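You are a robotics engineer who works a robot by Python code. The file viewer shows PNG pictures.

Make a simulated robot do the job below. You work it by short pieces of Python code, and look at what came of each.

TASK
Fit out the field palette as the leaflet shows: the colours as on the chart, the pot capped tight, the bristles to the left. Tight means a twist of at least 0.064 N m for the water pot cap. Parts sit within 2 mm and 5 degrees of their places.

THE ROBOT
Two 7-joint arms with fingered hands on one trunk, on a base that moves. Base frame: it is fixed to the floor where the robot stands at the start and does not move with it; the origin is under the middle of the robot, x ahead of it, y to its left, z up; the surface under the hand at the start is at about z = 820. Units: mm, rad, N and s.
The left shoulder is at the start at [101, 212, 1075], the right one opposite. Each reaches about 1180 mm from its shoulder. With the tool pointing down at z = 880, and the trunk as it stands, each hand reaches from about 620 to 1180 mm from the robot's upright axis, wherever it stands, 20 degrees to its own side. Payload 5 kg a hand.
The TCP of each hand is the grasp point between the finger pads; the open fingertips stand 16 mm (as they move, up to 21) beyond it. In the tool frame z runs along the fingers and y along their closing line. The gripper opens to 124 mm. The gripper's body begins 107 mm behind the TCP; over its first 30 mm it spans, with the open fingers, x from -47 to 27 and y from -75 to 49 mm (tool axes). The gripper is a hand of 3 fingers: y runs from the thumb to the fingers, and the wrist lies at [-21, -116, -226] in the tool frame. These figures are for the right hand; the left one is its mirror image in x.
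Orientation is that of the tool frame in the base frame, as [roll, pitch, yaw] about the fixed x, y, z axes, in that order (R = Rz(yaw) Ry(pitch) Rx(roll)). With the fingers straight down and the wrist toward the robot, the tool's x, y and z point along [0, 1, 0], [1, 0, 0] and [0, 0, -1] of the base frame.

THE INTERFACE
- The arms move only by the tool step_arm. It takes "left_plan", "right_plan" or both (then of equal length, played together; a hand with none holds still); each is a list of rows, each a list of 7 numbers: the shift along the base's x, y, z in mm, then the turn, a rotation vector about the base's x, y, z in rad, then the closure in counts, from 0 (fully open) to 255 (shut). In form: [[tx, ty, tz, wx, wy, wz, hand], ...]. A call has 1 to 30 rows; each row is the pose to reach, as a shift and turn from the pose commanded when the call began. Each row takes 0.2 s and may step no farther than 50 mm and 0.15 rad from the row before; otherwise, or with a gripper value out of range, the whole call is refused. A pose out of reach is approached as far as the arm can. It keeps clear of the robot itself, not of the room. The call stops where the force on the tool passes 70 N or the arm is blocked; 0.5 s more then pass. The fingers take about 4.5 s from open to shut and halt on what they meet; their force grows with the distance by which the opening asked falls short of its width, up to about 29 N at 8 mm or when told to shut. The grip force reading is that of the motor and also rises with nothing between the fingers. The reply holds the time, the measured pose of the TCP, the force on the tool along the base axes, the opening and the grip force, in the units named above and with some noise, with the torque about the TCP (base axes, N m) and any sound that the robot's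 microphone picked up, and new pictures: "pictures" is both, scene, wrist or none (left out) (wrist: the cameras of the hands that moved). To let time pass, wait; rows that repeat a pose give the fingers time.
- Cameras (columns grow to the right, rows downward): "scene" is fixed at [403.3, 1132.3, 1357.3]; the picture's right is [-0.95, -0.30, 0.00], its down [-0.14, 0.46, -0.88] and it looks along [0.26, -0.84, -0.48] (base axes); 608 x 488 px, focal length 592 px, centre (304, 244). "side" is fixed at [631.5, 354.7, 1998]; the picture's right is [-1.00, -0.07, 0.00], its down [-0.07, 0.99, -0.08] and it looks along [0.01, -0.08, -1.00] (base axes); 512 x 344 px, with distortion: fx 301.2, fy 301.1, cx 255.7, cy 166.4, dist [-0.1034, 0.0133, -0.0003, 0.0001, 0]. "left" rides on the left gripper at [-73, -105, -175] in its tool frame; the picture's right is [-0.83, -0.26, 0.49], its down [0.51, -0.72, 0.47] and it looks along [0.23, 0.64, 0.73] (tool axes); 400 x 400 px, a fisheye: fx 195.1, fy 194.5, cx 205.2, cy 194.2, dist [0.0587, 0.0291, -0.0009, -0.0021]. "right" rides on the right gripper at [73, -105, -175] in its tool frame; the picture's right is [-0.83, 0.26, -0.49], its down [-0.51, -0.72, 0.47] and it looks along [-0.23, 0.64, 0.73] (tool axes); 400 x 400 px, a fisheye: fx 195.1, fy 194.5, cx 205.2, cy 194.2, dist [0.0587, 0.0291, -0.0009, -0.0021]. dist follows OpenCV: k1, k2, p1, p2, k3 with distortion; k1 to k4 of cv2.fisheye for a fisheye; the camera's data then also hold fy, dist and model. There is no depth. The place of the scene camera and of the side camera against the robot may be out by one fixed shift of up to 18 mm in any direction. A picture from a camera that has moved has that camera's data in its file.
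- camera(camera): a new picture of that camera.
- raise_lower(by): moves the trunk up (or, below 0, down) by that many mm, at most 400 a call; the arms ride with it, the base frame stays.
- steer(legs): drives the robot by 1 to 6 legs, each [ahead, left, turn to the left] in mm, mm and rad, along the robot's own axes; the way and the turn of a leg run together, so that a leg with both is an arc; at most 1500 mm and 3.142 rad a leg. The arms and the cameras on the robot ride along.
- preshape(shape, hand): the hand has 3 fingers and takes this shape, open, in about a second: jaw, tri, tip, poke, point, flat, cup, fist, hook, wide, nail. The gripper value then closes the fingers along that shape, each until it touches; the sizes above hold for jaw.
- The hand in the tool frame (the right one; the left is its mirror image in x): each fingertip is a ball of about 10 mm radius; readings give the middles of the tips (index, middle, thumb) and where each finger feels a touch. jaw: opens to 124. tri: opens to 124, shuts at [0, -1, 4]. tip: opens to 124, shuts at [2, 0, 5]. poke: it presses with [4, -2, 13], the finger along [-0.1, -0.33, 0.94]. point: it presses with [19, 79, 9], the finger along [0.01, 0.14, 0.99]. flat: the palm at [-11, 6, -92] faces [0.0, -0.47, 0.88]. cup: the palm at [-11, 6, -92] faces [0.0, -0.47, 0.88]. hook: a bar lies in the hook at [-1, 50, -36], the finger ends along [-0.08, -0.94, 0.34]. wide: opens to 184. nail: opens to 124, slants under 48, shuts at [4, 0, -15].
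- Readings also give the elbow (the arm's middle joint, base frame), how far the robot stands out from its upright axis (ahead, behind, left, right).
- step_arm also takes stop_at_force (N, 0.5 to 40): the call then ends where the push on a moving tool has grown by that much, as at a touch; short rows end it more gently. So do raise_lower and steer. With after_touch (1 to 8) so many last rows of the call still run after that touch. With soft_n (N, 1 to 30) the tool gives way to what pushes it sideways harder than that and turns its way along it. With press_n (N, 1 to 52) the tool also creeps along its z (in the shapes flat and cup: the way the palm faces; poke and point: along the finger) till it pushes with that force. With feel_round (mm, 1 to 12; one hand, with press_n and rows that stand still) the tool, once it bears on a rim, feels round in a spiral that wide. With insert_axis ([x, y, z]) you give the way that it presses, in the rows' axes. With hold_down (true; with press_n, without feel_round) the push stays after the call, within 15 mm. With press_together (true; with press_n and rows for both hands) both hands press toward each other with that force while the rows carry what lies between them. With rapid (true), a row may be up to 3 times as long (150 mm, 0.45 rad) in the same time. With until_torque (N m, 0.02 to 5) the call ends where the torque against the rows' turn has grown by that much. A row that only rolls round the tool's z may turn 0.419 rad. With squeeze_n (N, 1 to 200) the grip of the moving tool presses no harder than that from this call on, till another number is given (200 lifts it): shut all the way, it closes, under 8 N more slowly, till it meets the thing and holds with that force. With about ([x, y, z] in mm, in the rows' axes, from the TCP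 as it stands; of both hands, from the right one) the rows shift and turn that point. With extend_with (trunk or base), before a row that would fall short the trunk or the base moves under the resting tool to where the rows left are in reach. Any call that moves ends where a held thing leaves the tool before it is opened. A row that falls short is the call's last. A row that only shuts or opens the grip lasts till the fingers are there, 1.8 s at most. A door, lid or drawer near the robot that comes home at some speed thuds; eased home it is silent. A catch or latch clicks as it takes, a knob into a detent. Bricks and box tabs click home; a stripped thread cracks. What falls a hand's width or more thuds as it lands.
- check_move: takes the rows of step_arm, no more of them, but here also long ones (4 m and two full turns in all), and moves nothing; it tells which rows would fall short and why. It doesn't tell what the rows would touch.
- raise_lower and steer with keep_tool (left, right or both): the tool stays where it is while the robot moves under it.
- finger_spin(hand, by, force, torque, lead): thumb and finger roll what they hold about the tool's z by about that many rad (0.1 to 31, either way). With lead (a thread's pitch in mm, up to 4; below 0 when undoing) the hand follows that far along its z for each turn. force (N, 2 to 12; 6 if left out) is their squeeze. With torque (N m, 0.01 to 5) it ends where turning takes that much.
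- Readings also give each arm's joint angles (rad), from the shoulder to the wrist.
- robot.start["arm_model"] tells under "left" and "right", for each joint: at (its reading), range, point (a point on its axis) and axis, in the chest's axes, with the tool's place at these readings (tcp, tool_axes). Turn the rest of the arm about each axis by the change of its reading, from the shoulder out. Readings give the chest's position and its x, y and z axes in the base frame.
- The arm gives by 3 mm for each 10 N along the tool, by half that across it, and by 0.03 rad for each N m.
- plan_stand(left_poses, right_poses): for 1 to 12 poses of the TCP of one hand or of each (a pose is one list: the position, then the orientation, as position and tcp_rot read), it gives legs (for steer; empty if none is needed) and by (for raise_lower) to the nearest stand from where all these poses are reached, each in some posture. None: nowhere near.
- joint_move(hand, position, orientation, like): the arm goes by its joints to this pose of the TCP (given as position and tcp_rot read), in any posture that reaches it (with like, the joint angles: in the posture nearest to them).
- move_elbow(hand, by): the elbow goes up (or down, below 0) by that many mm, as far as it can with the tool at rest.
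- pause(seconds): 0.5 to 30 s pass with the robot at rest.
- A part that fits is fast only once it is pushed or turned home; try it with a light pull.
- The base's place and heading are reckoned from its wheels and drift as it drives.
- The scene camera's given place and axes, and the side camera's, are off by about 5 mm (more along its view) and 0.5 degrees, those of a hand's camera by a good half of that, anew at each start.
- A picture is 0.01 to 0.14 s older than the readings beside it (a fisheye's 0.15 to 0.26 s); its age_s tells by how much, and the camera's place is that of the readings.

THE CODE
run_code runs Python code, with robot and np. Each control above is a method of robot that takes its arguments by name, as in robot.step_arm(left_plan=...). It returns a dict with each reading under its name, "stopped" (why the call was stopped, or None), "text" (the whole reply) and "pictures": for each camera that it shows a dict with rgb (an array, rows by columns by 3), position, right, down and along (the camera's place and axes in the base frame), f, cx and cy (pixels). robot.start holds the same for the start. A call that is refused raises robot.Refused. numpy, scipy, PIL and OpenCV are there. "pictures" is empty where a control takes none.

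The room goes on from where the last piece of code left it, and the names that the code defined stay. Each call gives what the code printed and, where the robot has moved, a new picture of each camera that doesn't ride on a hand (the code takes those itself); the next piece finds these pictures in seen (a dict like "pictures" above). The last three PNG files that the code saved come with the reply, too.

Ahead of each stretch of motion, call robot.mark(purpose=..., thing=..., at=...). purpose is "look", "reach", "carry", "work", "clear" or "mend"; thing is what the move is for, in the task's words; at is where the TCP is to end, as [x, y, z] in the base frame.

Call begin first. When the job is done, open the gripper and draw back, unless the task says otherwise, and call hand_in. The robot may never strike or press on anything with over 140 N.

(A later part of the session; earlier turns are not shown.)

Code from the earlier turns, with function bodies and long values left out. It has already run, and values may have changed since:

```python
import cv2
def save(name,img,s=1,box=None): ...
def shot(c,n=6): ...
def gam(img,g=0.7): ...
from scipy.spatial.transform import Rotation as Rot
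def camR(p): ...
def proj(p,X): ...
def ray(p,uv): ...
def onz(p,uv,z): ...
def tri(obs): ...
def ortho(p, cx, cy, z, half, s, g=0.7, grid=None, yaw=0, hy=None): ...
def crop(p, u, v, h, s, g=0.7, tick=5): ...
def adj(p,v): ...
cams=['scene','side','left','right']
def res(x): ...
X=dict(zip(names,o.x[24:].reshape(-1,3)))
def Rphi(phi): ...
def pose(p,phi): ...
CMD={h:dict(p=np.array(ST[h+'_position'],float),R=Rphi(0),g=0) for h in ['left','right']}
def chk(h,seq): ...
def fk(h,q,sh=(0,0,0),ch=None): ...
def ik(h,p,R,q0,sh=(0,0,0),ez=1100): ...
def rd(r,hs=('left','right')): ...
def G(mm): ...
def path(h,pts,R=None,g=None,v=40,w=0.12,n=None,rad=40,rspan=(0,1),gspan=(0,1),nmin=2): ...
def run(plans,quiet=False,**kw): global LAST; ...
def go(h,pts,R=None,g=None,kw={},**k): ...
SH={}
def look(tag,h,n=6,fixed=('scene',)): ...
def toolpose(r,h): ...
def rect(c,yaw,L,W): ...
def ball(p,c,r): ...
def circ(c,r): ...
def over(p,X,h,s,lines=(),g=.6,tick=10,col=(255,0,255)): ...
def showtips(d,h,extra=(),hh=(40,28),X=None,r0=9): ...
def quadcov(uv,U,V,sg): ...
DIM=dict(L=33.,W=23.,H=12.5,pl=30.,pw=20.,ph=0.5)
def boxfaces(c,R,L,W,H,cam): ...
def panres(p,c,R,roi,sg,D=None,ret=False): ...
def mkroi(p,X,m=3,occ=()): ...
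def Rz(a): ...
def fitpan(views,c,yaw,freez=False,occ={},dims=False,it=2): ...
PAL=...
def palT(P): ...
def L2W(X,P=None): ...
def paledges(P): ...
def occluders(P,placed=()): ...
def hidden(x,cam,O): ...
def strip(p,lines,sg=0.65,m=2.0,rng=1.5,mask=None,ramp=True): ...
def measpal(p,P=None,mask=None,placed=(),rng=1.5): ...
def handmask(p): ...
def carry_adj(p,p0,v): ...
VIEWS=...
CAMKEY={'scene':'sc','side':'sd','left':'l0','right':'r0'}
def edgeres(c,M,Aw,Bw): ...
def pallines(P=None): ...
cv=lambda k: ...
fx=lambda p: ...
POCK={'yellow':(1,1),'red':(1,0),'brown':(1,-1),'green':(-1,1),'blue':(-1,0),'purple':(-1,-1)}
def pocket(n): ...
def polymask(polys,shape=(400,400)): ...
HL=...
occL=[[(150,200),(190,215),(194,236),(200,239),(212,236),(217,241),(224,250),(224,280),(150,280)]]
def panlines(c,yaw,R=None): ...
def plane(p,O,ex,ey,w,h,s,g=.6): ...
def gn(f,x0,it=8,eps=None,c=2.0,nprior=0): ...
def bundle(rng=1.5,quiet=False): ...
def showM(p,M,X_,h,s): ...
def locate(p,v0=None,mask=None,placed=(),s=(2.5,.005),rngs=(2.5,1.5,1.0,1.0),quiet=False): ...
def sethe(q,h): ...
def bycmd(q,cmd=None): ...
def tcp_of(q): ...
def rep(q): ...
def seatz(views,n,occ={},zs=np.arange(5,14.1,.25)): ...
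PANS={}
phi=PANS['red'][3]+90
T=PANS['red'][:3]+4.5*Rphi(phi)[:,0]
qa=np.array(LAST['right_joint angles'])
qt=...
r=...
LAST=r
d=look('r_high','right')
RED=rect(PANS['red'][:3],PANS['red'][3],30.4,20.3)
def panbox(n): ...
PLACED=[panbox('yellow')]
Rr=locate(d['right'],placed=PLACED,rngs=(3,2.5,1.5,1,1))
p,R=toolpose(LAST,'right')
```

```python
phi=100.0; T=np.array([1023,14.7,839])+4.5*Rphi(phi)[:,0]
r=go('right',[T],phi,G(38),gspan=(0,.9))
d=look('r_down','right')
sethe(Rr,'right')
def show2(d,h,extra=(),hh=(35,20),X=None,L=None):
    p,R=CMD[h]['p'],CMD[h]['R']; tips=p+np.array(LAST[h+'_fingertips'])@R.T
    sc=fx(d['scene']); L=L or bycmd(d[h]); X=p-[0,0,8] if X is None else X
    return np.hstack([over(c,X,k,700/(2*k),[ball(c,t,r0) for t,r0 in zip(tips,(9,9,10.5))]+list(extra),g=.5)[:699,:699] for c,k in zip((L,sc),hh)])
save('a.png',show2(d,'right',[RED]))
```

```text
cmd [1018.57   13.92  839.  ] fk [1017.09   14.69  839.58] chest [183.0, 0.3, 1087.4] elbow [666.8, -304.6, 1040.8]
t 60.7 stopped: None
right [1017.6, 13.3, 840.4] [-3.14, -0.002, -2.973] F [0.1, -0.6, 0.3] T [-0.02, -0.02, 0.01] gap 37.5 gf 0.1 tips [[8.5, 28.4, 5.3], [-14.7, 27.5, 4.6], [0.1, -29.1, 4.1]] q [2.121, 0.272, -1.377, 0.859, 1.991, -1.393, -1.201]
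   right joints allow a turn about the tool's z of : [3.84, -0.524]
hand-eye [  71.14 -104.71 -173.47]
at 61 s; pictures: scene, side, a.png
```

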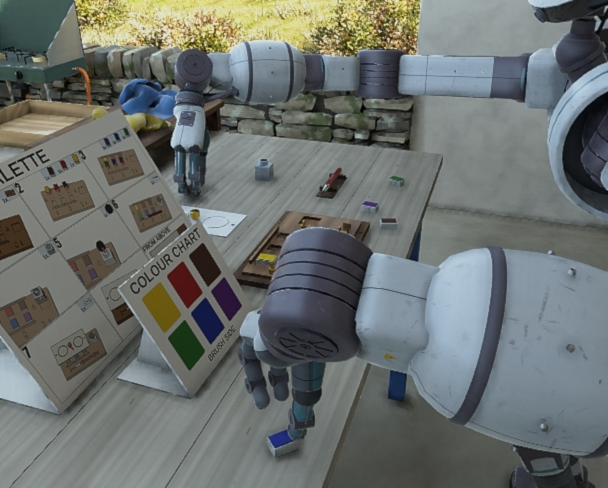

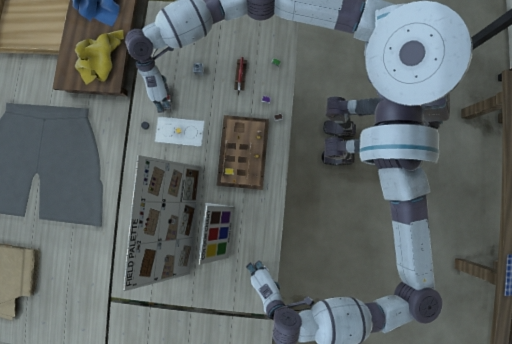

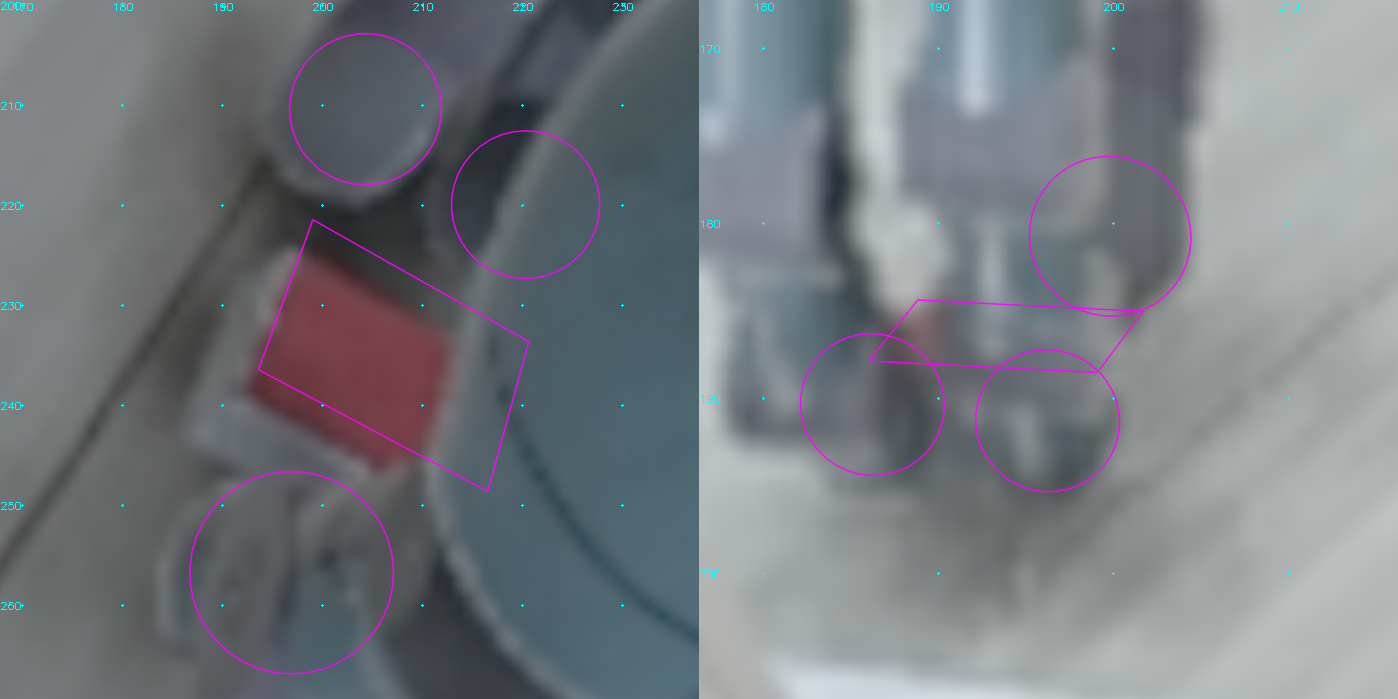

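```python
r=run({'right':[[0,-.3,-.9,0,0,0,G(32)],[0,-.3,-.9,0,0,0,255],[0,-.3,-.9,0,0,0,255]]},squeeze_n=8)
d=look('r_grip','right')
save('a.png',show2(d,'right',[RED]))
```

```text
cmd [1018.57   13.62  838.1 ] fk [1017.49   12.96  838.02] chest [182.9, 0.2, 1087.5] elbow [669.2, -307.4, 1041.4]
t 63.3 stopped: None
right [1018.8, 14.3, 840.1] [-3.14, 0.0, -2.973] F [-0.5, -0.3, -0.6] T [0.01, 0.0, -0.04] gap 16.6 gf 8.1 tips [[9.1, 18.4, 4.8], [-16.7, 17.3, 5.0], [-0.1, -19.8, 2.7]] q [2.119, 0.274, -1.377, 0.859, 1.99, -1.391, -1.201]
   left_mean force : [0.1, -0.03, 0.01]
   right_mean force : [-0.02, 0.39, 0.94]
   right_touch : [[8.0, 11.0, 5.6], [-15.2, 8.7, 4.5], [0.2, -11.0, 3.5]]
   right joints allow a turn about the tool's z of : [3.84, -0.524]
at 63 s; pictures: scene, side, a.png
```

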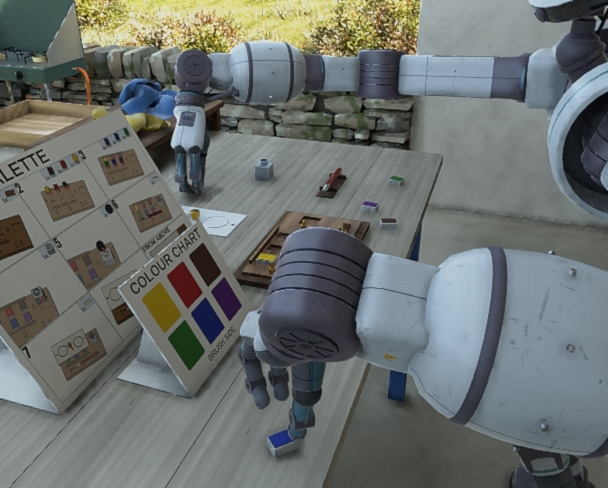

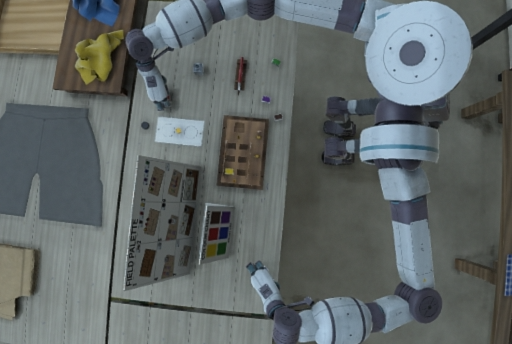

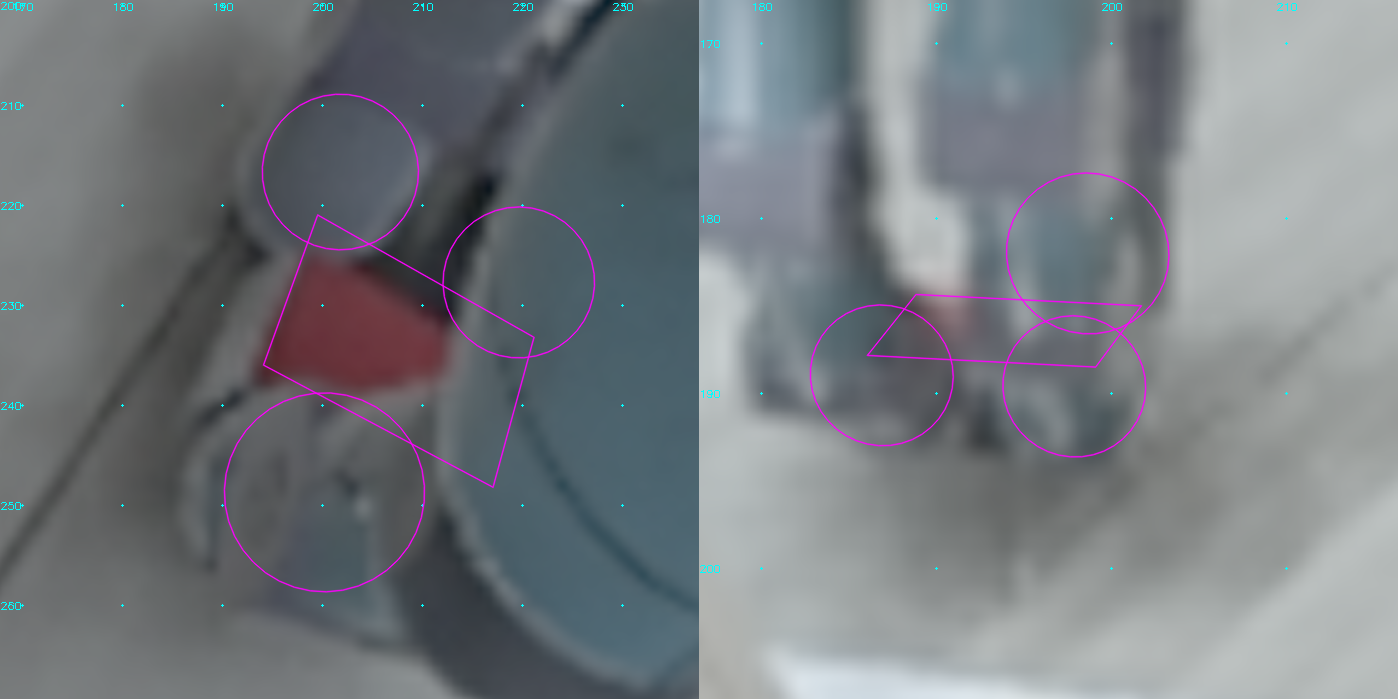

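```python
HR=[(408-x,y+1) for x,y in HL]
occR=[[(260,200),(217,215),(213,235),(207,238),(196,236),(191,241),(184,250),(184,280),(260,280)]]
MASK={'left':polymask([HL]),'right':polymask([HR])}; OCC={'left':occL,'right':occR}
phi=90+PAL['yaw']-0.3; T=pocket('red')-Rphi(phi)@[-4.3,-.5,0]; T[2]=860.5
robot.mark(purpose='carry',thing='red pan',at=[float(T[0]),float(T[1]),854])
c=CMD['right']['p']
r=go('right',[[c[0],c[1],900],[T[0],T[1],900],T],phi,v=36,rad=35,rspan=(.1,.9))
d=look('r_over','right')
def inhand(d,h,n,zs,v0=None,s=(3,.008)):
    L=locate(bycmd(d[h]),mask=MASK[h],placed=PLACED,rngs=(3.5,2.5,1.5,1,1),s=s); rep(L); c=pocket(n)
    for z in zs:
        x,e=fitpan([L],c+[0,0,z],PAL['yaw'],occ={0:OCC[h]}); print('pan offset',x[:3]-c,'yaw',round(x[3]-PAL['yaw'],2),round(e,1))
    pk=[rect(c,PAL['yaw'],32.6,22)]
    save('a.png',np.hstack([over(L,c+[0,0,8],25,14,pk+panlines(x[:3],x[3]),g=.45),showM(L,L['M'],(205+(45 if h=='left' else -45),230),100,3.5)]))
    return L,x
L,x=inhand(d,'right','red',(16,18))
```

```text
cmd [739.63 239.75 860.5 ] fk [738.99 239.52 860.53] chest [183.0, 0.4, 1087.7] elbow [670.6, -309.5, 1081.2]
t 67.0 stopped: None
right [740.0, 238.8, 862.4] [-3.139, 0.001, 3.118] F [-0.5, -0.1, -0.2] T [-0.01, -0.03, 0.0] gap 17.2 gf 8.4 tips [[8.6, 18.5, 4.2], [-16.3, 16.1, 4.8], [-0.3, -19.6, 3.9]] q [2.218, 0.284, -1.557, 1.733, 1.651, -0.946, -0.12]
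   right_touch : [[8.5, 9.9, 5.3], [-14.3, 9.0, 5.6], [-0.3, -10.4, 4.4]]
   right joints allow a turn about the tool's z of : [3.316, -2.793]
locate 47 1.19 [ 3.73 -0.23  4.31] [-0.13  0.71 -0.02]
tcp by camera [741.23 239.12 863.69] tilt [-0.71 -0.13] phi 88.71
pan offset [-0.09 -2.33 16.  ] yaw -3.4 6.7
pan offset [-0.31 -2.96 18.  ] yaw -4.67 6.4
at 67 s; pictures: scene, side, a.png
```

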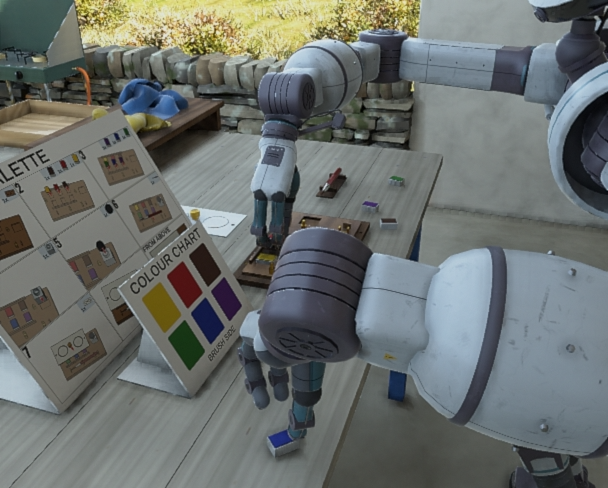

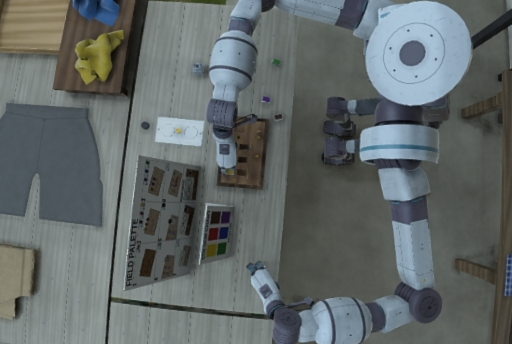

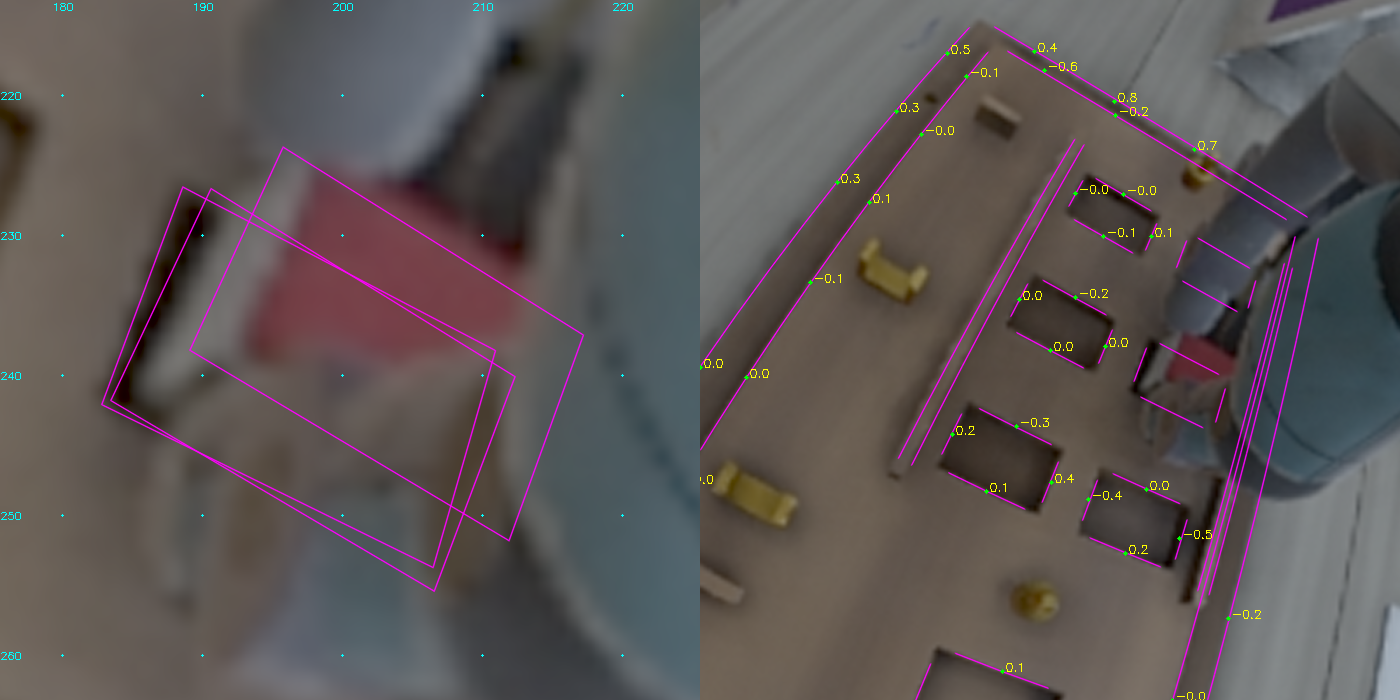

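```python
def vof(p,q): return np.r_[q['position']-p['position'],Rot.from_matrix((camR(p).T@camR(q)).T).as_rotvec()]
VIEWS['r2']=dict(p=d['right'],v=vof(d['right'],L),s=(3,.006),mask=MASK['right'],placed=list(PLACED))
VIEWS['r1']=dict(p=SH['r_high']['right'],v=vof(SH['r_high']['right'],Rr),s=(3,.006),placed=list(PLACED))
PAL['dep']=5.5
bundle(1.2,True); bundle(1.0)
def chroma(p):
    q=dict(p); I=p['f32']; Yl=I@np.array([.299,.587,.114],np.float32); q['f32']=I-Yl[...,None]; return q
def panedges(p,h,c,yaw,full=False,brown=False,verbose=True):
    # edges of the paint seen from the hand camera: far long side, near short end
    pc=p if brown else chroma(p); x=np.array([c[0],c[1],yaw],float); sy=1 if h=='right' else -1
    a,b=DIM['pl']/2,DIM['pw']/2
    segs=[[(-a+3,sy*b,0),(-a+11,sy*b,0)],[(-a+11,sy*b,0),(-a+19,sy*b,0)],[(-a,sy*(b-2.5),0),(-a,sy*1,0)],[(-a,sy*1,0),(-a,-sy*6,0)]]
    if full: segs+=[[(-a+3,-sy*b,0),(-a+11,-sy*b,0)],[(-a+11,-sy*b,0),(-a+19,-sy*b,0)]]
    segs=np.array(segs); W=lambda x: segs@Rz(x[2]).T+[x[0],x[1],c[2]]
    for rng in (3,1.5):
        M=[(i,)+s for i,s in enumerate([strip(pc,[l],sg=1.0,m=2.5,rng=rng) for l in W(x)]) if s is not None]
        f=lambda y: np.r_[edgeres(p,M,W(y)[:,0],W(y)[:,1]),(y-[c[0],c[1],yaw])/[10,10,5]]
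        x,cov=gn(f,x,5,nprior=3,c=3)
    if verbose: print('   edges',len(M),f(x)[:-3],np.sqrt(np.diag(cov)))
    return np.r_[x[:2],c[2],x[2]]
L=cv('r2'); sethe(L,'right'); c=pocket('red')
for z in (16,17.3):
    x=panedges(L,'right',c+[0,0,z],PAL['yaw']); print('red',x[:3]-c,x[3]-PAL['yaw'])
save('a.png',over(L,c+[0,0,8],25,14,[rect(c,PAL['yaw'],33,22)]+panlines(x[:3],x[3]),g=.45))
print('before grip',panedges(bycmd(SH['r_down']['right']),'right',[1022,13,833.2],10,True),panedges(bycmd(SH['r_down']['right']),'right',[1022,13,833.2],10),'after',panedges(bycmd(SH['r_grip']['right']),'right',[1022,13,833.2],10))
sethe(cv('l2'),'left'); cy=pocket('yellow')
for k,z in (('y_over',17.3),('y_in',11.5),('y_in4',11.3),('y_rel',8)):
    Ly=locate(bycmd(SH[k]['left']),mask=MASK['left'],quiet=True); y=panedges(Ly,'left',cy+[0,0,z],PAL['yaw']); print(k,y[:3]-cy,y[3]-PAL['yaw'])
```

```text
sc 63 med 0.67 [ 6.97 -7.87  0.49] [ 0.04 -0.35 -0.18]
sd 71 med 0.68 [ 1.47 -4.24 -6.32] [ 0.13 -0.1   0.08]
l0 64 med 0.42 [-0.54  1.43 -0.8 ] [-0.12  0.32  0.09]
r0 21 med 0.32 [-0.8  -2.32  0.02] [-0.18 -0.01 -0.05]
l1 72 med 0.42 [ 1.04  0.34 -1.41] [-0.01  0.44 -0.05]
l2 41 med 0.64 [-3.6   1.24  3.37] [ 0.24 -0.12  0.03]
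r2 46 med 0.5 [ 3.41 -0.1  -0.62] [-0.02  0.37 -0.05]
r1 52 med 0.45 [1.41 0.16 0.72] [-0.14 -0.39  0.04]
{'x': 719.62, 'y': 239.35, 'z': 837.37, 'yaw': -1.01, 'pl': 32.53, 'pw': 21.69, 'pu': 22.86, 'pv': 49.72, 'dep': 5.5, 'u0': -97.59, 'u1': 51.77, 'v0': -154.6, 'v1': 94.54, 'dz': 7.05, 'fu0': -112.04, 'fu1': 66.97, 'fv0': -169.21, 'fv1': 109.03, 'fz': 18.0, 'ru': 45.55, 'rw': 4.0, 'rh': 8.27, 'rv': 70.0, 'qu': 0.22, 'qv': -124.4, 'qs': 37.73, 'qd': 5.0}
hand-eye [  70.   -105.33 -177.38]
   edges 2 [ 0.06 -0.04] [10.    0.32  2.48]
red [ 0.01  0.36 16.  ] -0.6356462304485251
   edges 4 [-0.15  0.12  0.51 -0.45] [0.15 0.16 1.52]
red [ 3.78 -0.83 17.3 ] -4.6174335586096
   edges 6 [-1.9  -1.57  0.31 -0.25  4.19  5.02] [0.14 0.16 1.36]
   edges 4 [-0.11  0.1   0.24 -0.23] [0.13 0.16 1.32]
   edges 4 [ 0.28 -0.22  0.09 -0.07] [0.13 0.17 1.44]
before grip [1024.98   12.65  833.2     8.11] [1025.02   12.39  833.2     8.15] after [1024.99   12.67  833.2     4.54]
hand-eye [ -76.59 -104.64 -177.27]
   edges 4 [ 0.53 -0.5  -0.34  0.28] [0.13 0.18 1.47]
y_over [ 0.67 -1.09 17.3 ] -3.704061102809271
   edges 4 [ 1.07 -1.02 -1.01  0.87] [0.14 0.19 1.52]
y_in [ 0.46 -0.77 11.5 ] -2.2493495408612807
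   edges 4 [ 0.8  -0.71 -0.6   0.6 ] [0.13 0.18 1.45]
y_in4 [ 1.22 -0.71 11.3 ] -2.5442897686863817
   edges 4 [-0.01  0.01 -0.01  0.01] [0.13 0.17 1.44]
y_rel [0.18 0.52 8.  ] 0.39479169671191505
at 67 s; pictures: a.png
```

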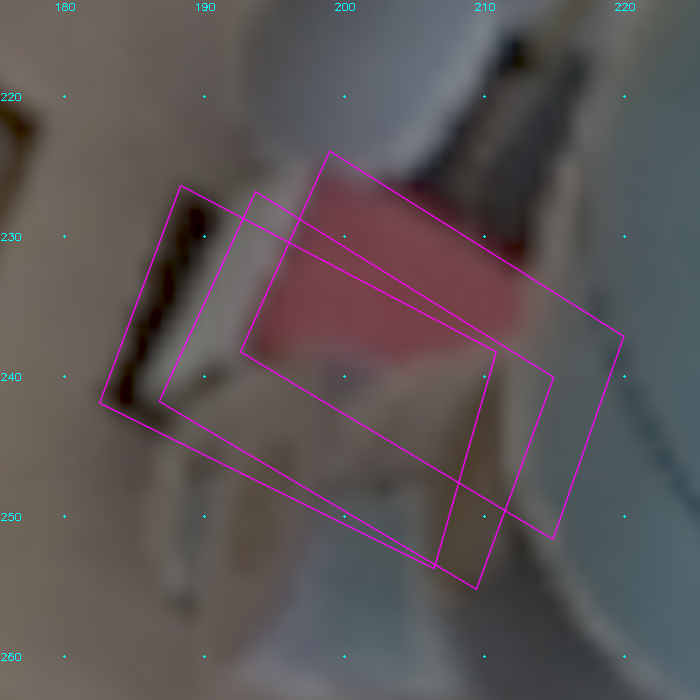

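```python
def ortho2(p,c,yaw,half,s,g=.5,hy=None):
    im=ortho(p,c[0],c[1],c[2],half,s,g=g,yaw=np.radians(yaw),hy=hy); hy=hy or half
    for a in range(-int(half//5)*5,int(half)+1,5):
        for b in range(-int(hy//5)*5,int(hy)+1,5):
            cv2.drawMarker(im,(int((hy-b)*s),int((half-a)*s)),(0,255,255),cv2.MARKER_CROSS,9 if a==b==0 else 3)
    return im
ims=[ortho2(cv('r1'),[1022,13,833.2],9.5,25,9),ortho2(bycmd(SH['r_down']['right']),[1025,12.5,833.2],8.5,25,9),ortho2(cv('r0'),PANS['purple'][:3],-9.5,25,9)]
ims2=[ortho2(cv('r2'),pocket('red')+[0,0,17.3],PAL['yaw'],25,9),ortho2(cv('r2'),pocket('red')+[0,0,4.3],PAL['yaw'],25,9),ortho2(cv('r2'),pocket('purple'),PAL['yaw'],25,9)]
save('a.png',np.vstack([np.hstack(ims),np.hstack(ims2)]))
save('b.png',over(fx(d['scene']),pocket('red')+[0,0,10],20,18,panlines(x[:3],x[3])))
```

```text
at 67 s; pictures: a.png, b.png
```

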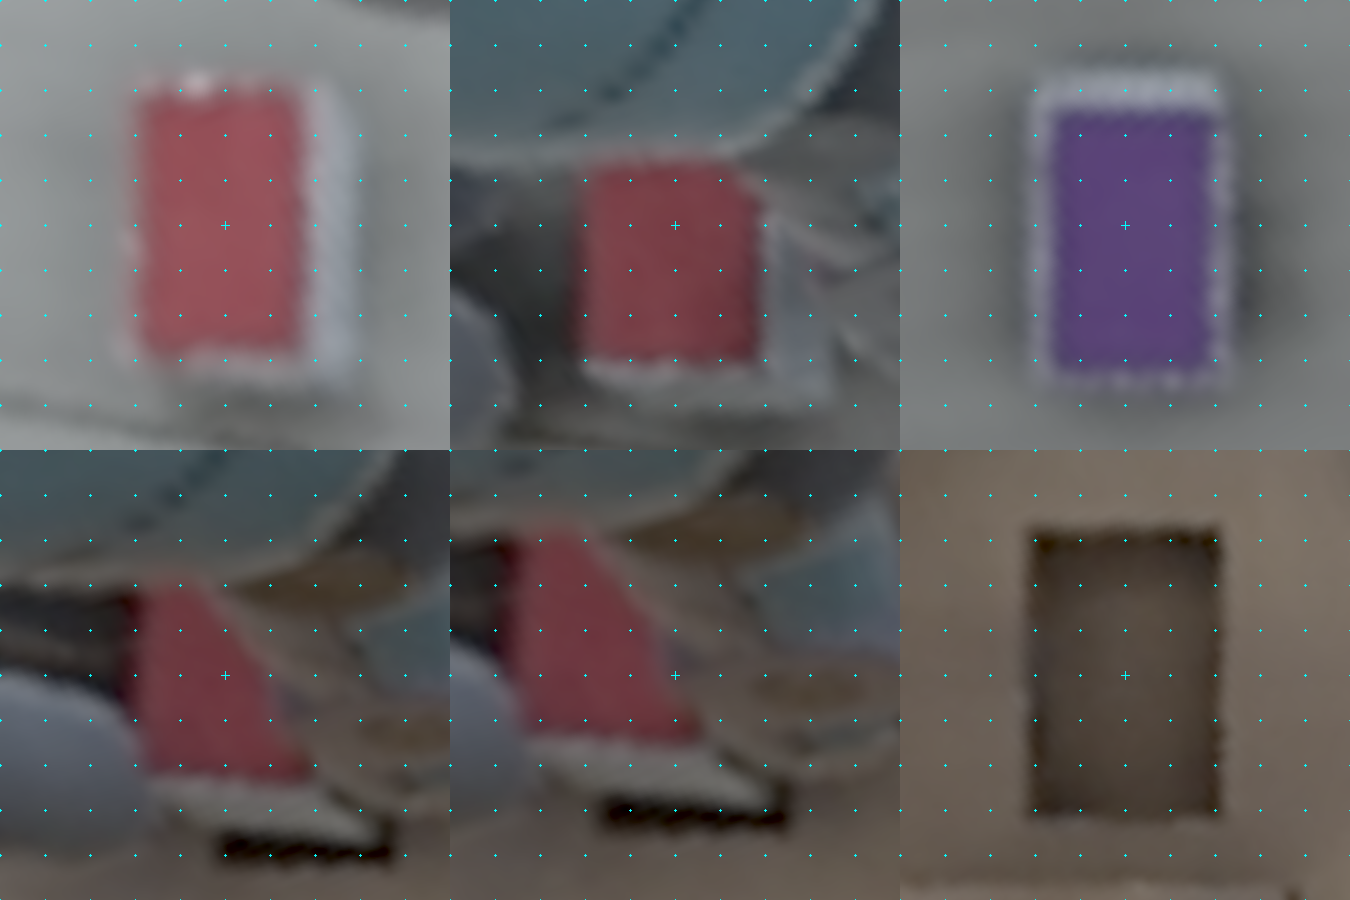

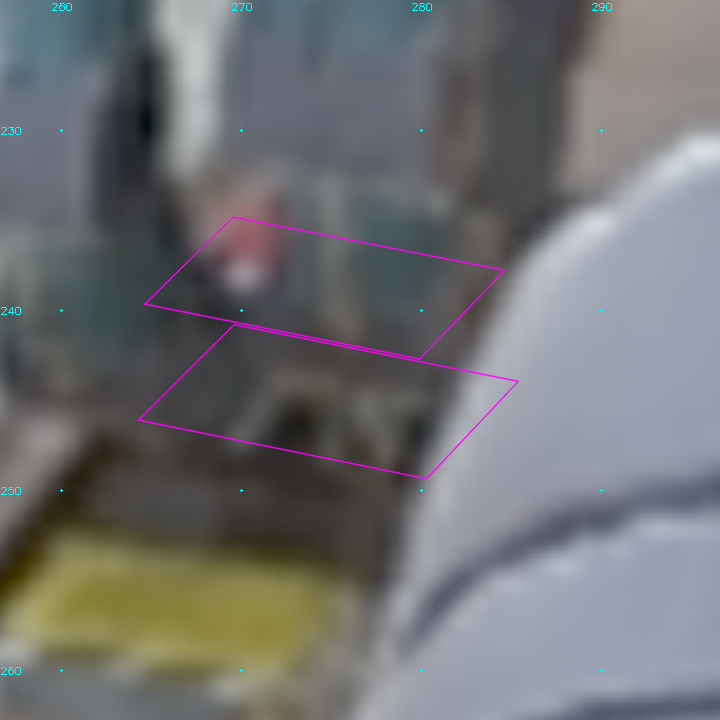

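```python
DIM.update(L=32.,W=21.,H=12.,ph=1.,pl=30.5,pw=19.0)
def panlines(c,yaw,R=None): return [rect(c,yaw,29,18),rect(np.array(c)-[0,0,13],yaw,32,21)]
def inhand(d,h,n,z,s=(2.5,.006)):
    L=locate(bycmd(d[h]),mask=MASK[h],placed=PLACED,rngs=(3,2,1.5,1,1),s=s); rep(L); c=pocket(n)
    x=c+[0,0,z]; yaw=PAL['yaw']
    for i in range(2):
        y=panedges(L,h,x,PAL['yaw'],brown=n=='brown',verbose=i==1); x=y[:3]; yaw=y[3]
    print('pan offset',x-c,'yaw',round(yaw-PAL['yaw'],2))
    pk=[rect(c,PAL['yaw'],32.8,21.9)]
    save('a.png',np.hstack([over(L,c+[0,0,8],25,10,pk+panlines(x,yaw),g=.45),ortho2(L,c+[0,0,z],PAL['yaw'],25,10),ortho2(L,c+[0,0,max(z-13,0)],PAL['yaw'],25,10)]))
    return L,y
def nudge(h,dx,dy,dz,dphi=0,n=2,**kw):
    g=CMD[h]['g']; return run({h:[[dx*k/n,dy*k/n,dz*k/n,0,0,float(np.radians(dphi))*k/n,g] for k in range(1,n+1)]},**kw)
r=nudge('right',-2.8,.3,-2,3.6,n=3)
d=look('r_over2','right'); L,x=inhand(d,'right','red',15.3)
```

```text
cmd [736.83 240.05 858.5 ] fk [737.95 239.7  857.9 ] chest [183.0, 0.2, 1087.7] elbow [669.4, -308.1, 1070.9]
t 68.1 stopped: None
right [738.4, 239.7, 858.8] [3.141, 0.005, -3.103] F [-0.1, 1.0, 0.0] T [0.0, 0.01, -0.05] gap 17.2 gf 7.8 tips [[8.6, 18.5, 4.2], [-16.3, 16.1, 4.8], [-0.3, -19.6, 3.9]] q [2.201, 0.279, -1.543, 1.717, 1.686, -0.962, -0.209]
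   right_touch : [[8.7, 9.7, 5.6], [-14.8, 7.8, 5.4], [0.1, -10.7, 4.1]]
   right joints allow a turn about the tool's z of : [3.142, -2.793]
locate 45 0.78 [ 0.14 -0.55 -1.46] [ 0.18 -0.12  0.13]
tcp by camera [737.12 240.2  857.52] tilt [0.12 0.18] phi 92.45
   edges 4 [-0.1   0.08  0.22 -0.17] [0.15 0.18 1.62]
pan offset [ 1.21  0.03 15.3 ] yaw -1.14
at 68 s; pictures: scene, side, a.png
```

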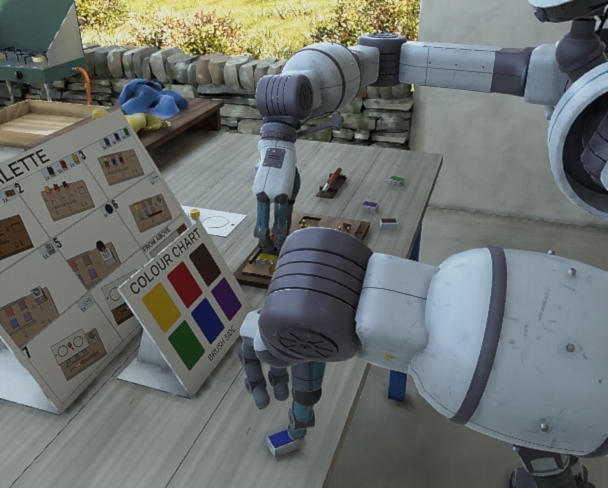

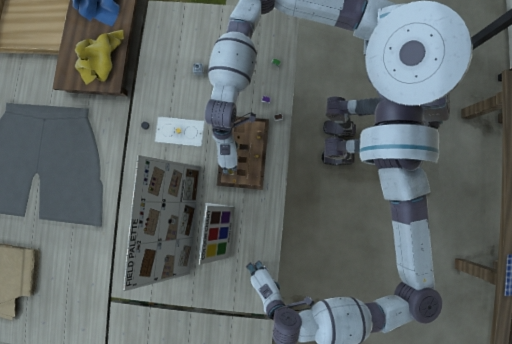

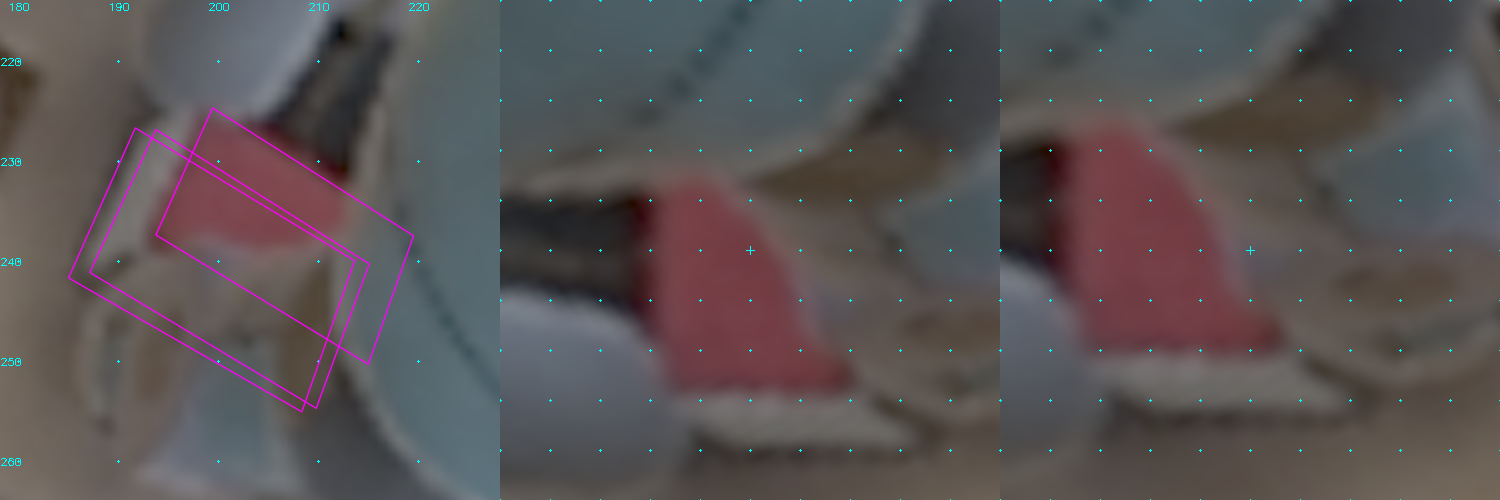

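```python
def insert(h,dx,dy,dphi,depth):
    g=CMD[h]['g']; n=int(np.ceil(depth/1.0)); rows=[]
    for k in range(1,n+1):
        f=min(1,k/1.); rows.append([dx*f,dy*f,-depth*(k-.6)/(n-.6),0,0,float(np.radians(dphi))*f,g])
    return run({h:rows+[rows[-1]]*2})
r=insert('right',-.5,0,.7,6)
d=look('r_in','right'); L,x=inhand(d,'right','red',11.5)
```

```text
cmd [736.33 240.05 852.5 ] fk [736.07 240.21 854.96] chest [182.7, 0.0, 1087.7] elbow [668.9, -302.5, 1073.0]
t 69.9 stopped: None
right [737.8, 239.7, 855.9] [-3.139, 0.004, -3.092] F [0.8, -1.1, 4.8] T [-0.11, 0.02, -0.01] gap 17.1 gf 8.0 tips [[8.6, 18.5, 4.2], [-16.3, 16.1, 4.8], [-0.3, -19.6, 3.9]] q [2.196, 0.276, -1.543, 1.716, 1.686, -0.965, -0.218]
   left_mean force : [-0.05, 0.07, 0.1]
   right_mean force : [0.11, -1.18, 4.55]
   right_touch : [[8.6, 10.4, 4.1], [-15.6, 9.1, 5.9], [1.4, -16.0, 9.2]]
   right joints allow a turn about the tool's z of : [3.142, -2.793]
locate 46 0.79 [-0.89  0.7   1.08] [ 0.05 -0.18 -0.09]
tcp by camera [736.17 240.82 853.89] tilt [0.18 0.05] phi 92.94
   edges 4 [ 0.1  -0.07 -0.07  0.06] [0.14 0.17 1.57]
pan offset [ 0.47  0.74 11.5 ] yaw -0.45
at 70 s; pictures: scene, side, a.png
```

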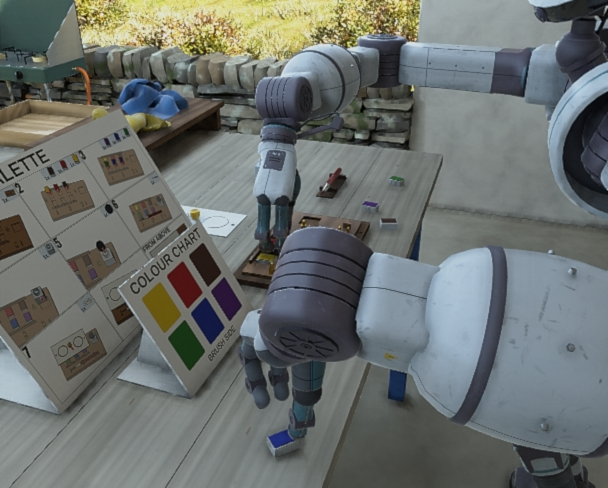

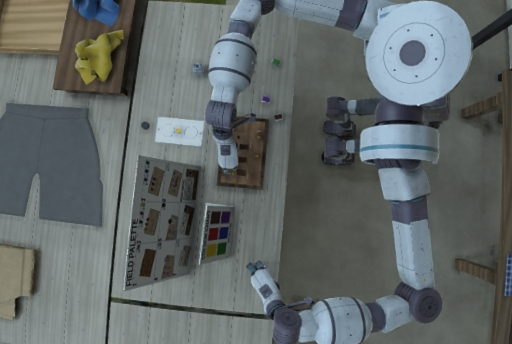

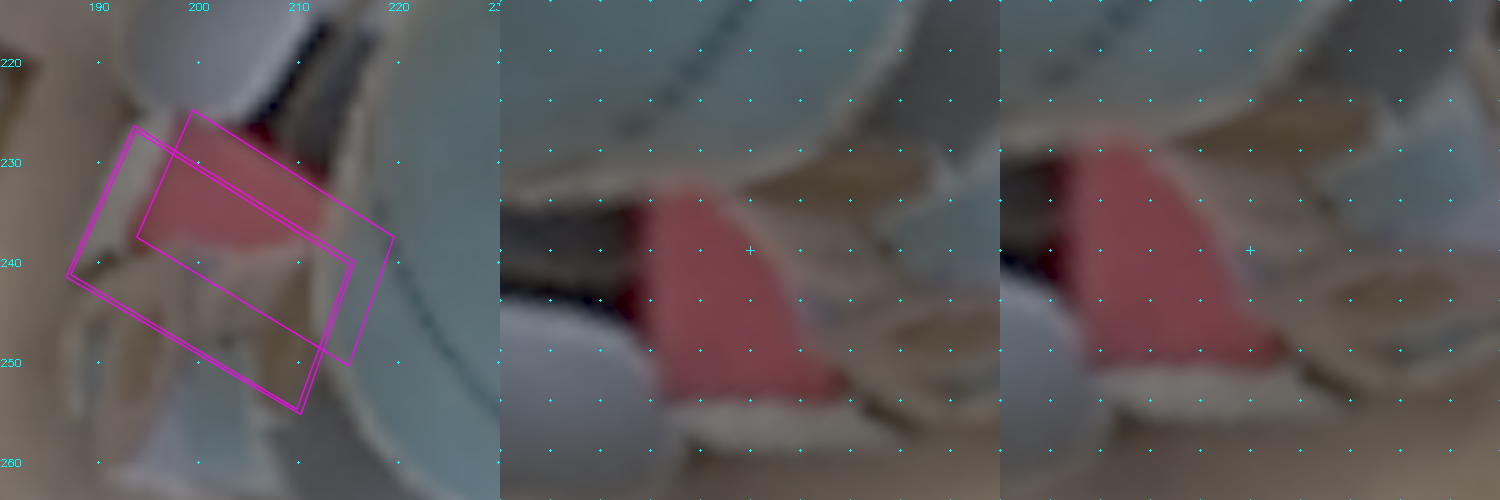

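```python
def release(h,n,up=32,gap=28):
    c=CMD[h]['p']; robot.mark(purpose='clear',thing=n+' pan',at=(c+[0,0,up]).tolist())
    r=run({h:[[0,0,1.8,0,0,0,255],[0,0,1.8,0,0,0,G(gap)],[0,0,7,0,0,0,G(gap)],[0,0,18,0,0,0,G(gap)],[0,0,up,0,0,0,G(gap+4)]]})
    d=look(n+'_rel',h); PLACED.append(panbox(n))
    L=locate(bycmd(d[h]),mask=MASK[h],placed=PLACED,rngs=(3,2,1.5,1,1)); c=pocket(n)
    ex=[rect(c,PAL['yaw'],32.8,21.9),rect(c+[0,0,8],PAL['yaw'],29,18)]
    save('a.png',np.hstack([over(L,c+[0,0,5],25,10,ex,g=.45),ortho2(L,c+[0,0,8],PAL['yaw'],25,10),over(fx(d['scene']),c+[0,0,5],25,10,ex)]))
    return d,L
d,L=release('right','red')
```

```text
cmd [736.33 240.05 884.5 ] fk [734.78 239.81 882.9 ] chest [183.1, 0.3, 1087.1] elbow [669.2, -307.5, 1088.4]
t 72.2 stopped: None
right [736.2, 239.4, 884.5] [3.141, 0.004, -3.093] F [-0.5, -0.3, -0.3] T [0.04, 0.01, 0.02] gap 32.7 gf 0.1 tips [[8.9, 26.1, 4.7], [-15.5, 24.6, 3.4], [-0.4, -25.4, 3.5]] q [2.231, 0.278, -1.524, 1.719, 1.721, -0.986, -0.213]
   right joints allow a turn about the tool's z of : [3.142, -2.793]
locate 50 0.69 [-1.69  0.91 -2.33] [ 0.12 -0.03 -0.14]
at 72 s; pictures: scene, side, a.png
```

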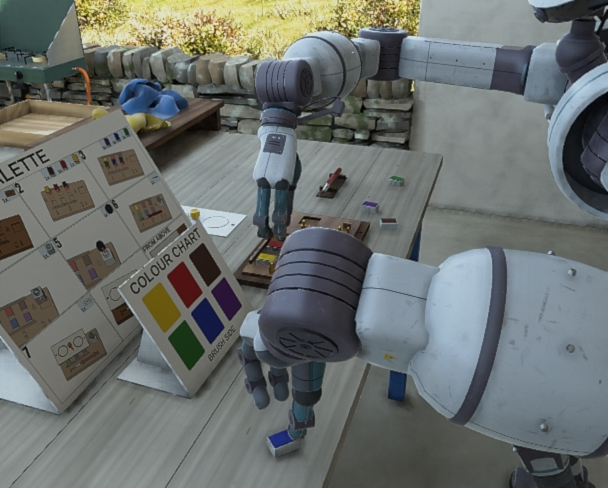

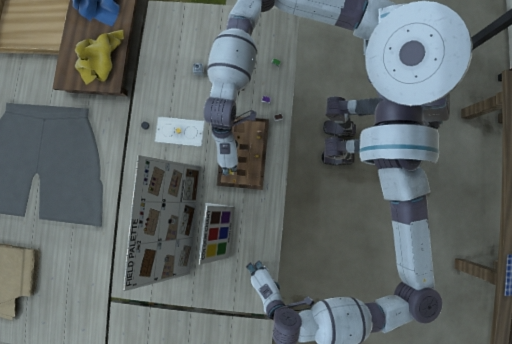

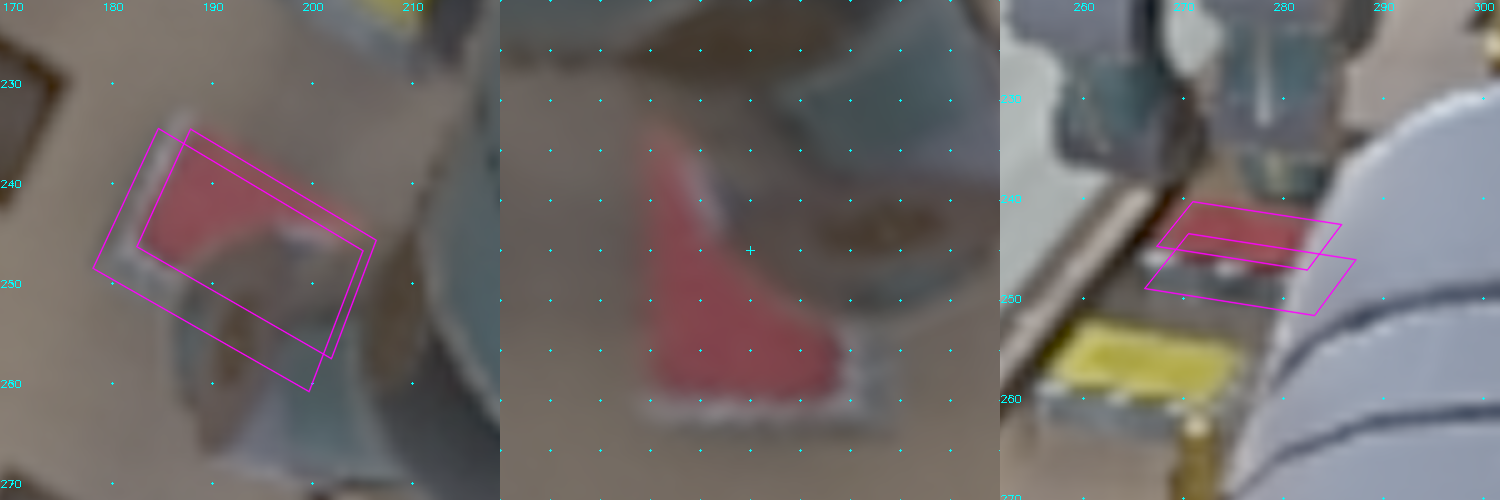

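```python
C0={c:cv(CAMKEY[c]) for c in cams}
for n,y0,vs in [('blue',45,['sc','sd']),('brown',18,['sc','sd','l0','l2','r1']),('green',-20,['sc','sd','l2']),('purple',-10,['sc','sd','l0','r0','l2'])]:
    x,e=fitpan([cv(c) for c in vs],X[n]*[1,1,0]+[0,0,833.2],y0); PANS[n]=x[:4]; print(n,x[:4],e)
def reachpan(h,n,off,z=838.3,via=(),zt=895,dphi=0,**k):
    P_=PANS[n]; phi=P_[3]+(90 if h=='right' else -90)+dphi; T=P_[:3]-off*Rphi(phi)[:,0]; T[2]=z
    robot.mark(purpose='reach',thing=n+' pan',at=T.tolist())
    r=go(h,list(via)+[[T[0],T[1],zt],T],phi,G(38),v=36,rad=35,rspan=(0,.85),gspan=(0,.5),**k)
    d=look(n+'_down',h); save('a.png',show2(d,h,[rect(P_[:3],P_[3],29,18)])); return d
d=reachpan('right','brown',-4.5,zt=888)
```

```text
blue [584.5  659.73 833.2   44.48] 7.9900382266827865
brown [569.06  61.42 833.2   16.6 ] 5.398581082275377
green [ 591.19 -163.19  833.2   -22.39] 5.57771046488725
purple [620.44  -6.03 833.2   -9.56] 5.469670172241095
cmd [564.74  60.14 838.3 ] fk [564.7   60.46 839.52] chest [184.2, 1.0, 1087.5] elbow [592.5, -486.8, 1055.2]
t 74.7 stopped: None
right [564.7, 59.4, 839.0] [-3.14, 0.001, -2.851] F [-0.1, -0.2, 0.3] T [-0.01, 0.03, 0.0] gap 38.5 gf 0.1 tips [[8.8, 28.1, 4.6], [-16.1, 28.8, 4.0], [0.2, -29.1, 2.9]] q [2.154, 0.689, -1.536, 2.283, 1.728, -0.979, -0.326]
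   right joints allow a turn about the tool's z of : [0.873, -3.142]
at 75 s; pictures: scene, side, a.png
```

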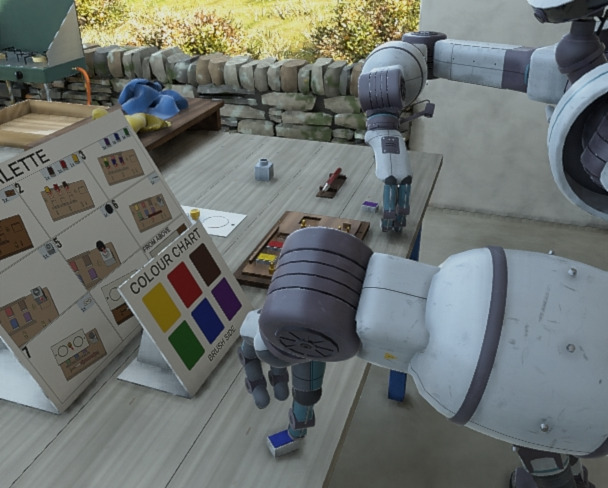

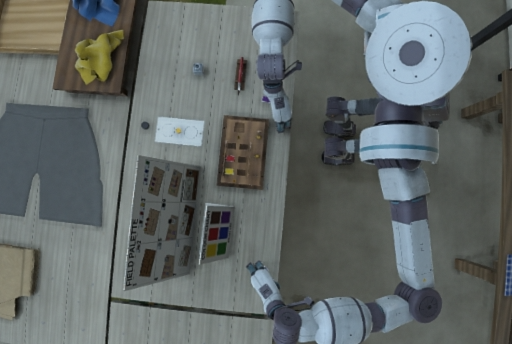

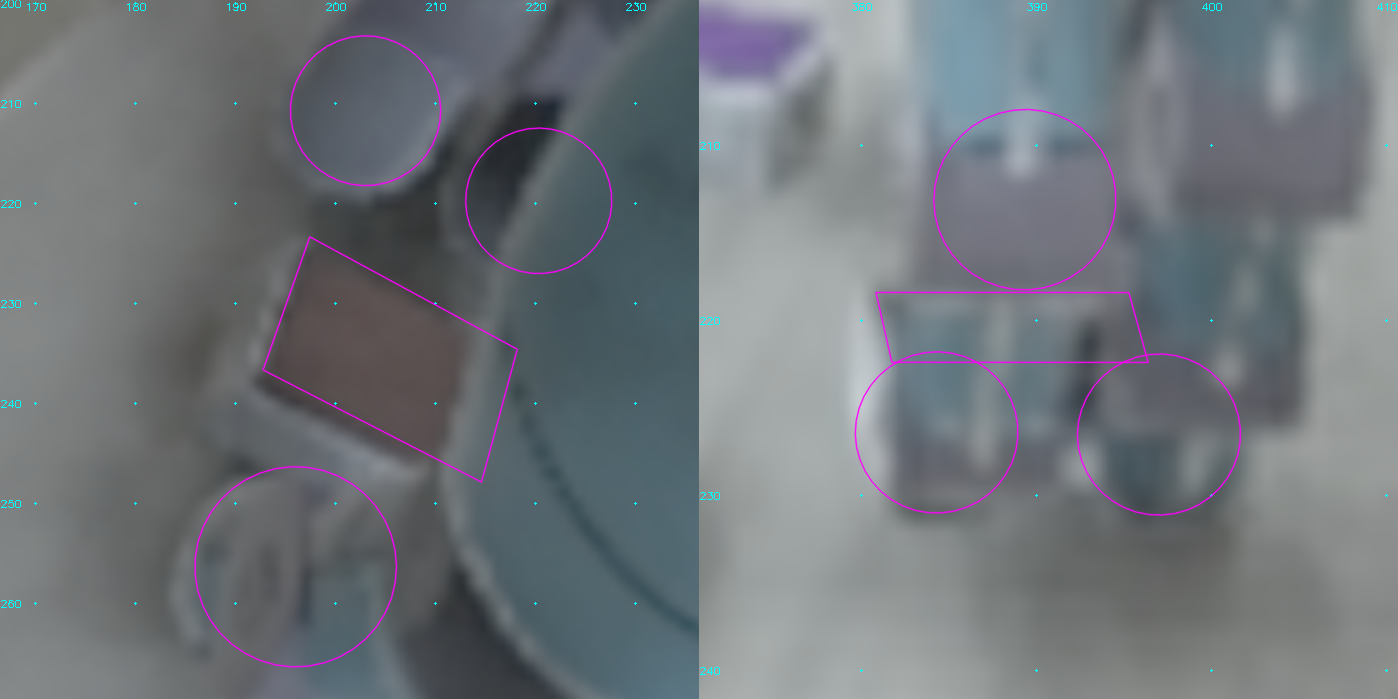

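```python
def grip(h,n,dx=0,dy=0,dz=0):
    r=run({h:[[dx,dy,dz,0,0,0,G(32)],[dx,dy,dz,0,0,0,255],[dx,dy,dz,0,0,0,255]]},squeeze_n=8)
    d=look(n+'_grip',h); return d
def intool(q,brown=False,zt=5.3):
    h=q['name']; R=Rphi(90 if h=='right' else -90); L=bycmd(q,(np.zeros(3),R)); x=np.array([4.,0,-zt])
    for i in range(2): y=panedges(L,h,x,0,brown=brown,verbose=i==1); x=y[:3]
    return y,ortho2(L,[0,0,-zt],0,25,10)
d=grip('right','brown')
y0,i0=intool(SH['r_in']['right']); y1,i1=intool(d['right']); y2,_=intool(d['right'],True); print(y0,y1,y2)
save('a.png',np.hstack([i0,i1,intool(SH['brown_down']['right'])[1]]))
```

```text
cmd [564.74  60.14 838.3 ] fk [564.25  60.61 839.47] chest [184.3, 1.2, 1087.4] elbow [592.5, -486.8, 1055.2]
t 77.0 stopped: None
right [564.8, 59.6, 839.4] [-3.14, 0.001, -2.851] F [-0.2, -1.0, 1.1] T [-0.04, 0.01, -0.04] gap 16.3 gf 7.6 tips [[8.4, 14.9, 5.6], [-15.5, 17.9, 4.7], [0.4, -21.4, 3.1]] q [2.154, 0.689, -1.536, 2.283, 1.73, -0.979, -0.325]
   left_mean force : [-0.03, -0.3, 0.26]
   right_mean force : [-0.01, 0.09, 0.08]
   right_touch : [[7.6, 7.9, 4.2], [-16.1, 9.1, 5.3], [-0.3, -13.3, 3.8]]
   right joints allow a turn about the tool's z of : [0.873, -3.142]
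   edges 4 [-0.04  0.03  0.31 -0.26] [0.13 0.17 1.53]
   edges 4 [-0.51  0.32 -0.01  0.  ] [0.25 0.28 2.61]
   edges 4 [-0.07  0.01 -0.18  0.13] [0.26 0.51 3.29]
[ 6.8  -1.24 -5.3  -3.69] [ 5.69 -2.32 -5.3   3.92] [ 5.13 -3.15 -5.3   1.35]
   edges 4 [-0.49  0.58  0.7  -0.54] [0.18 0.22 1.79]
at 77 s; pictures: scene, side, a.png
```

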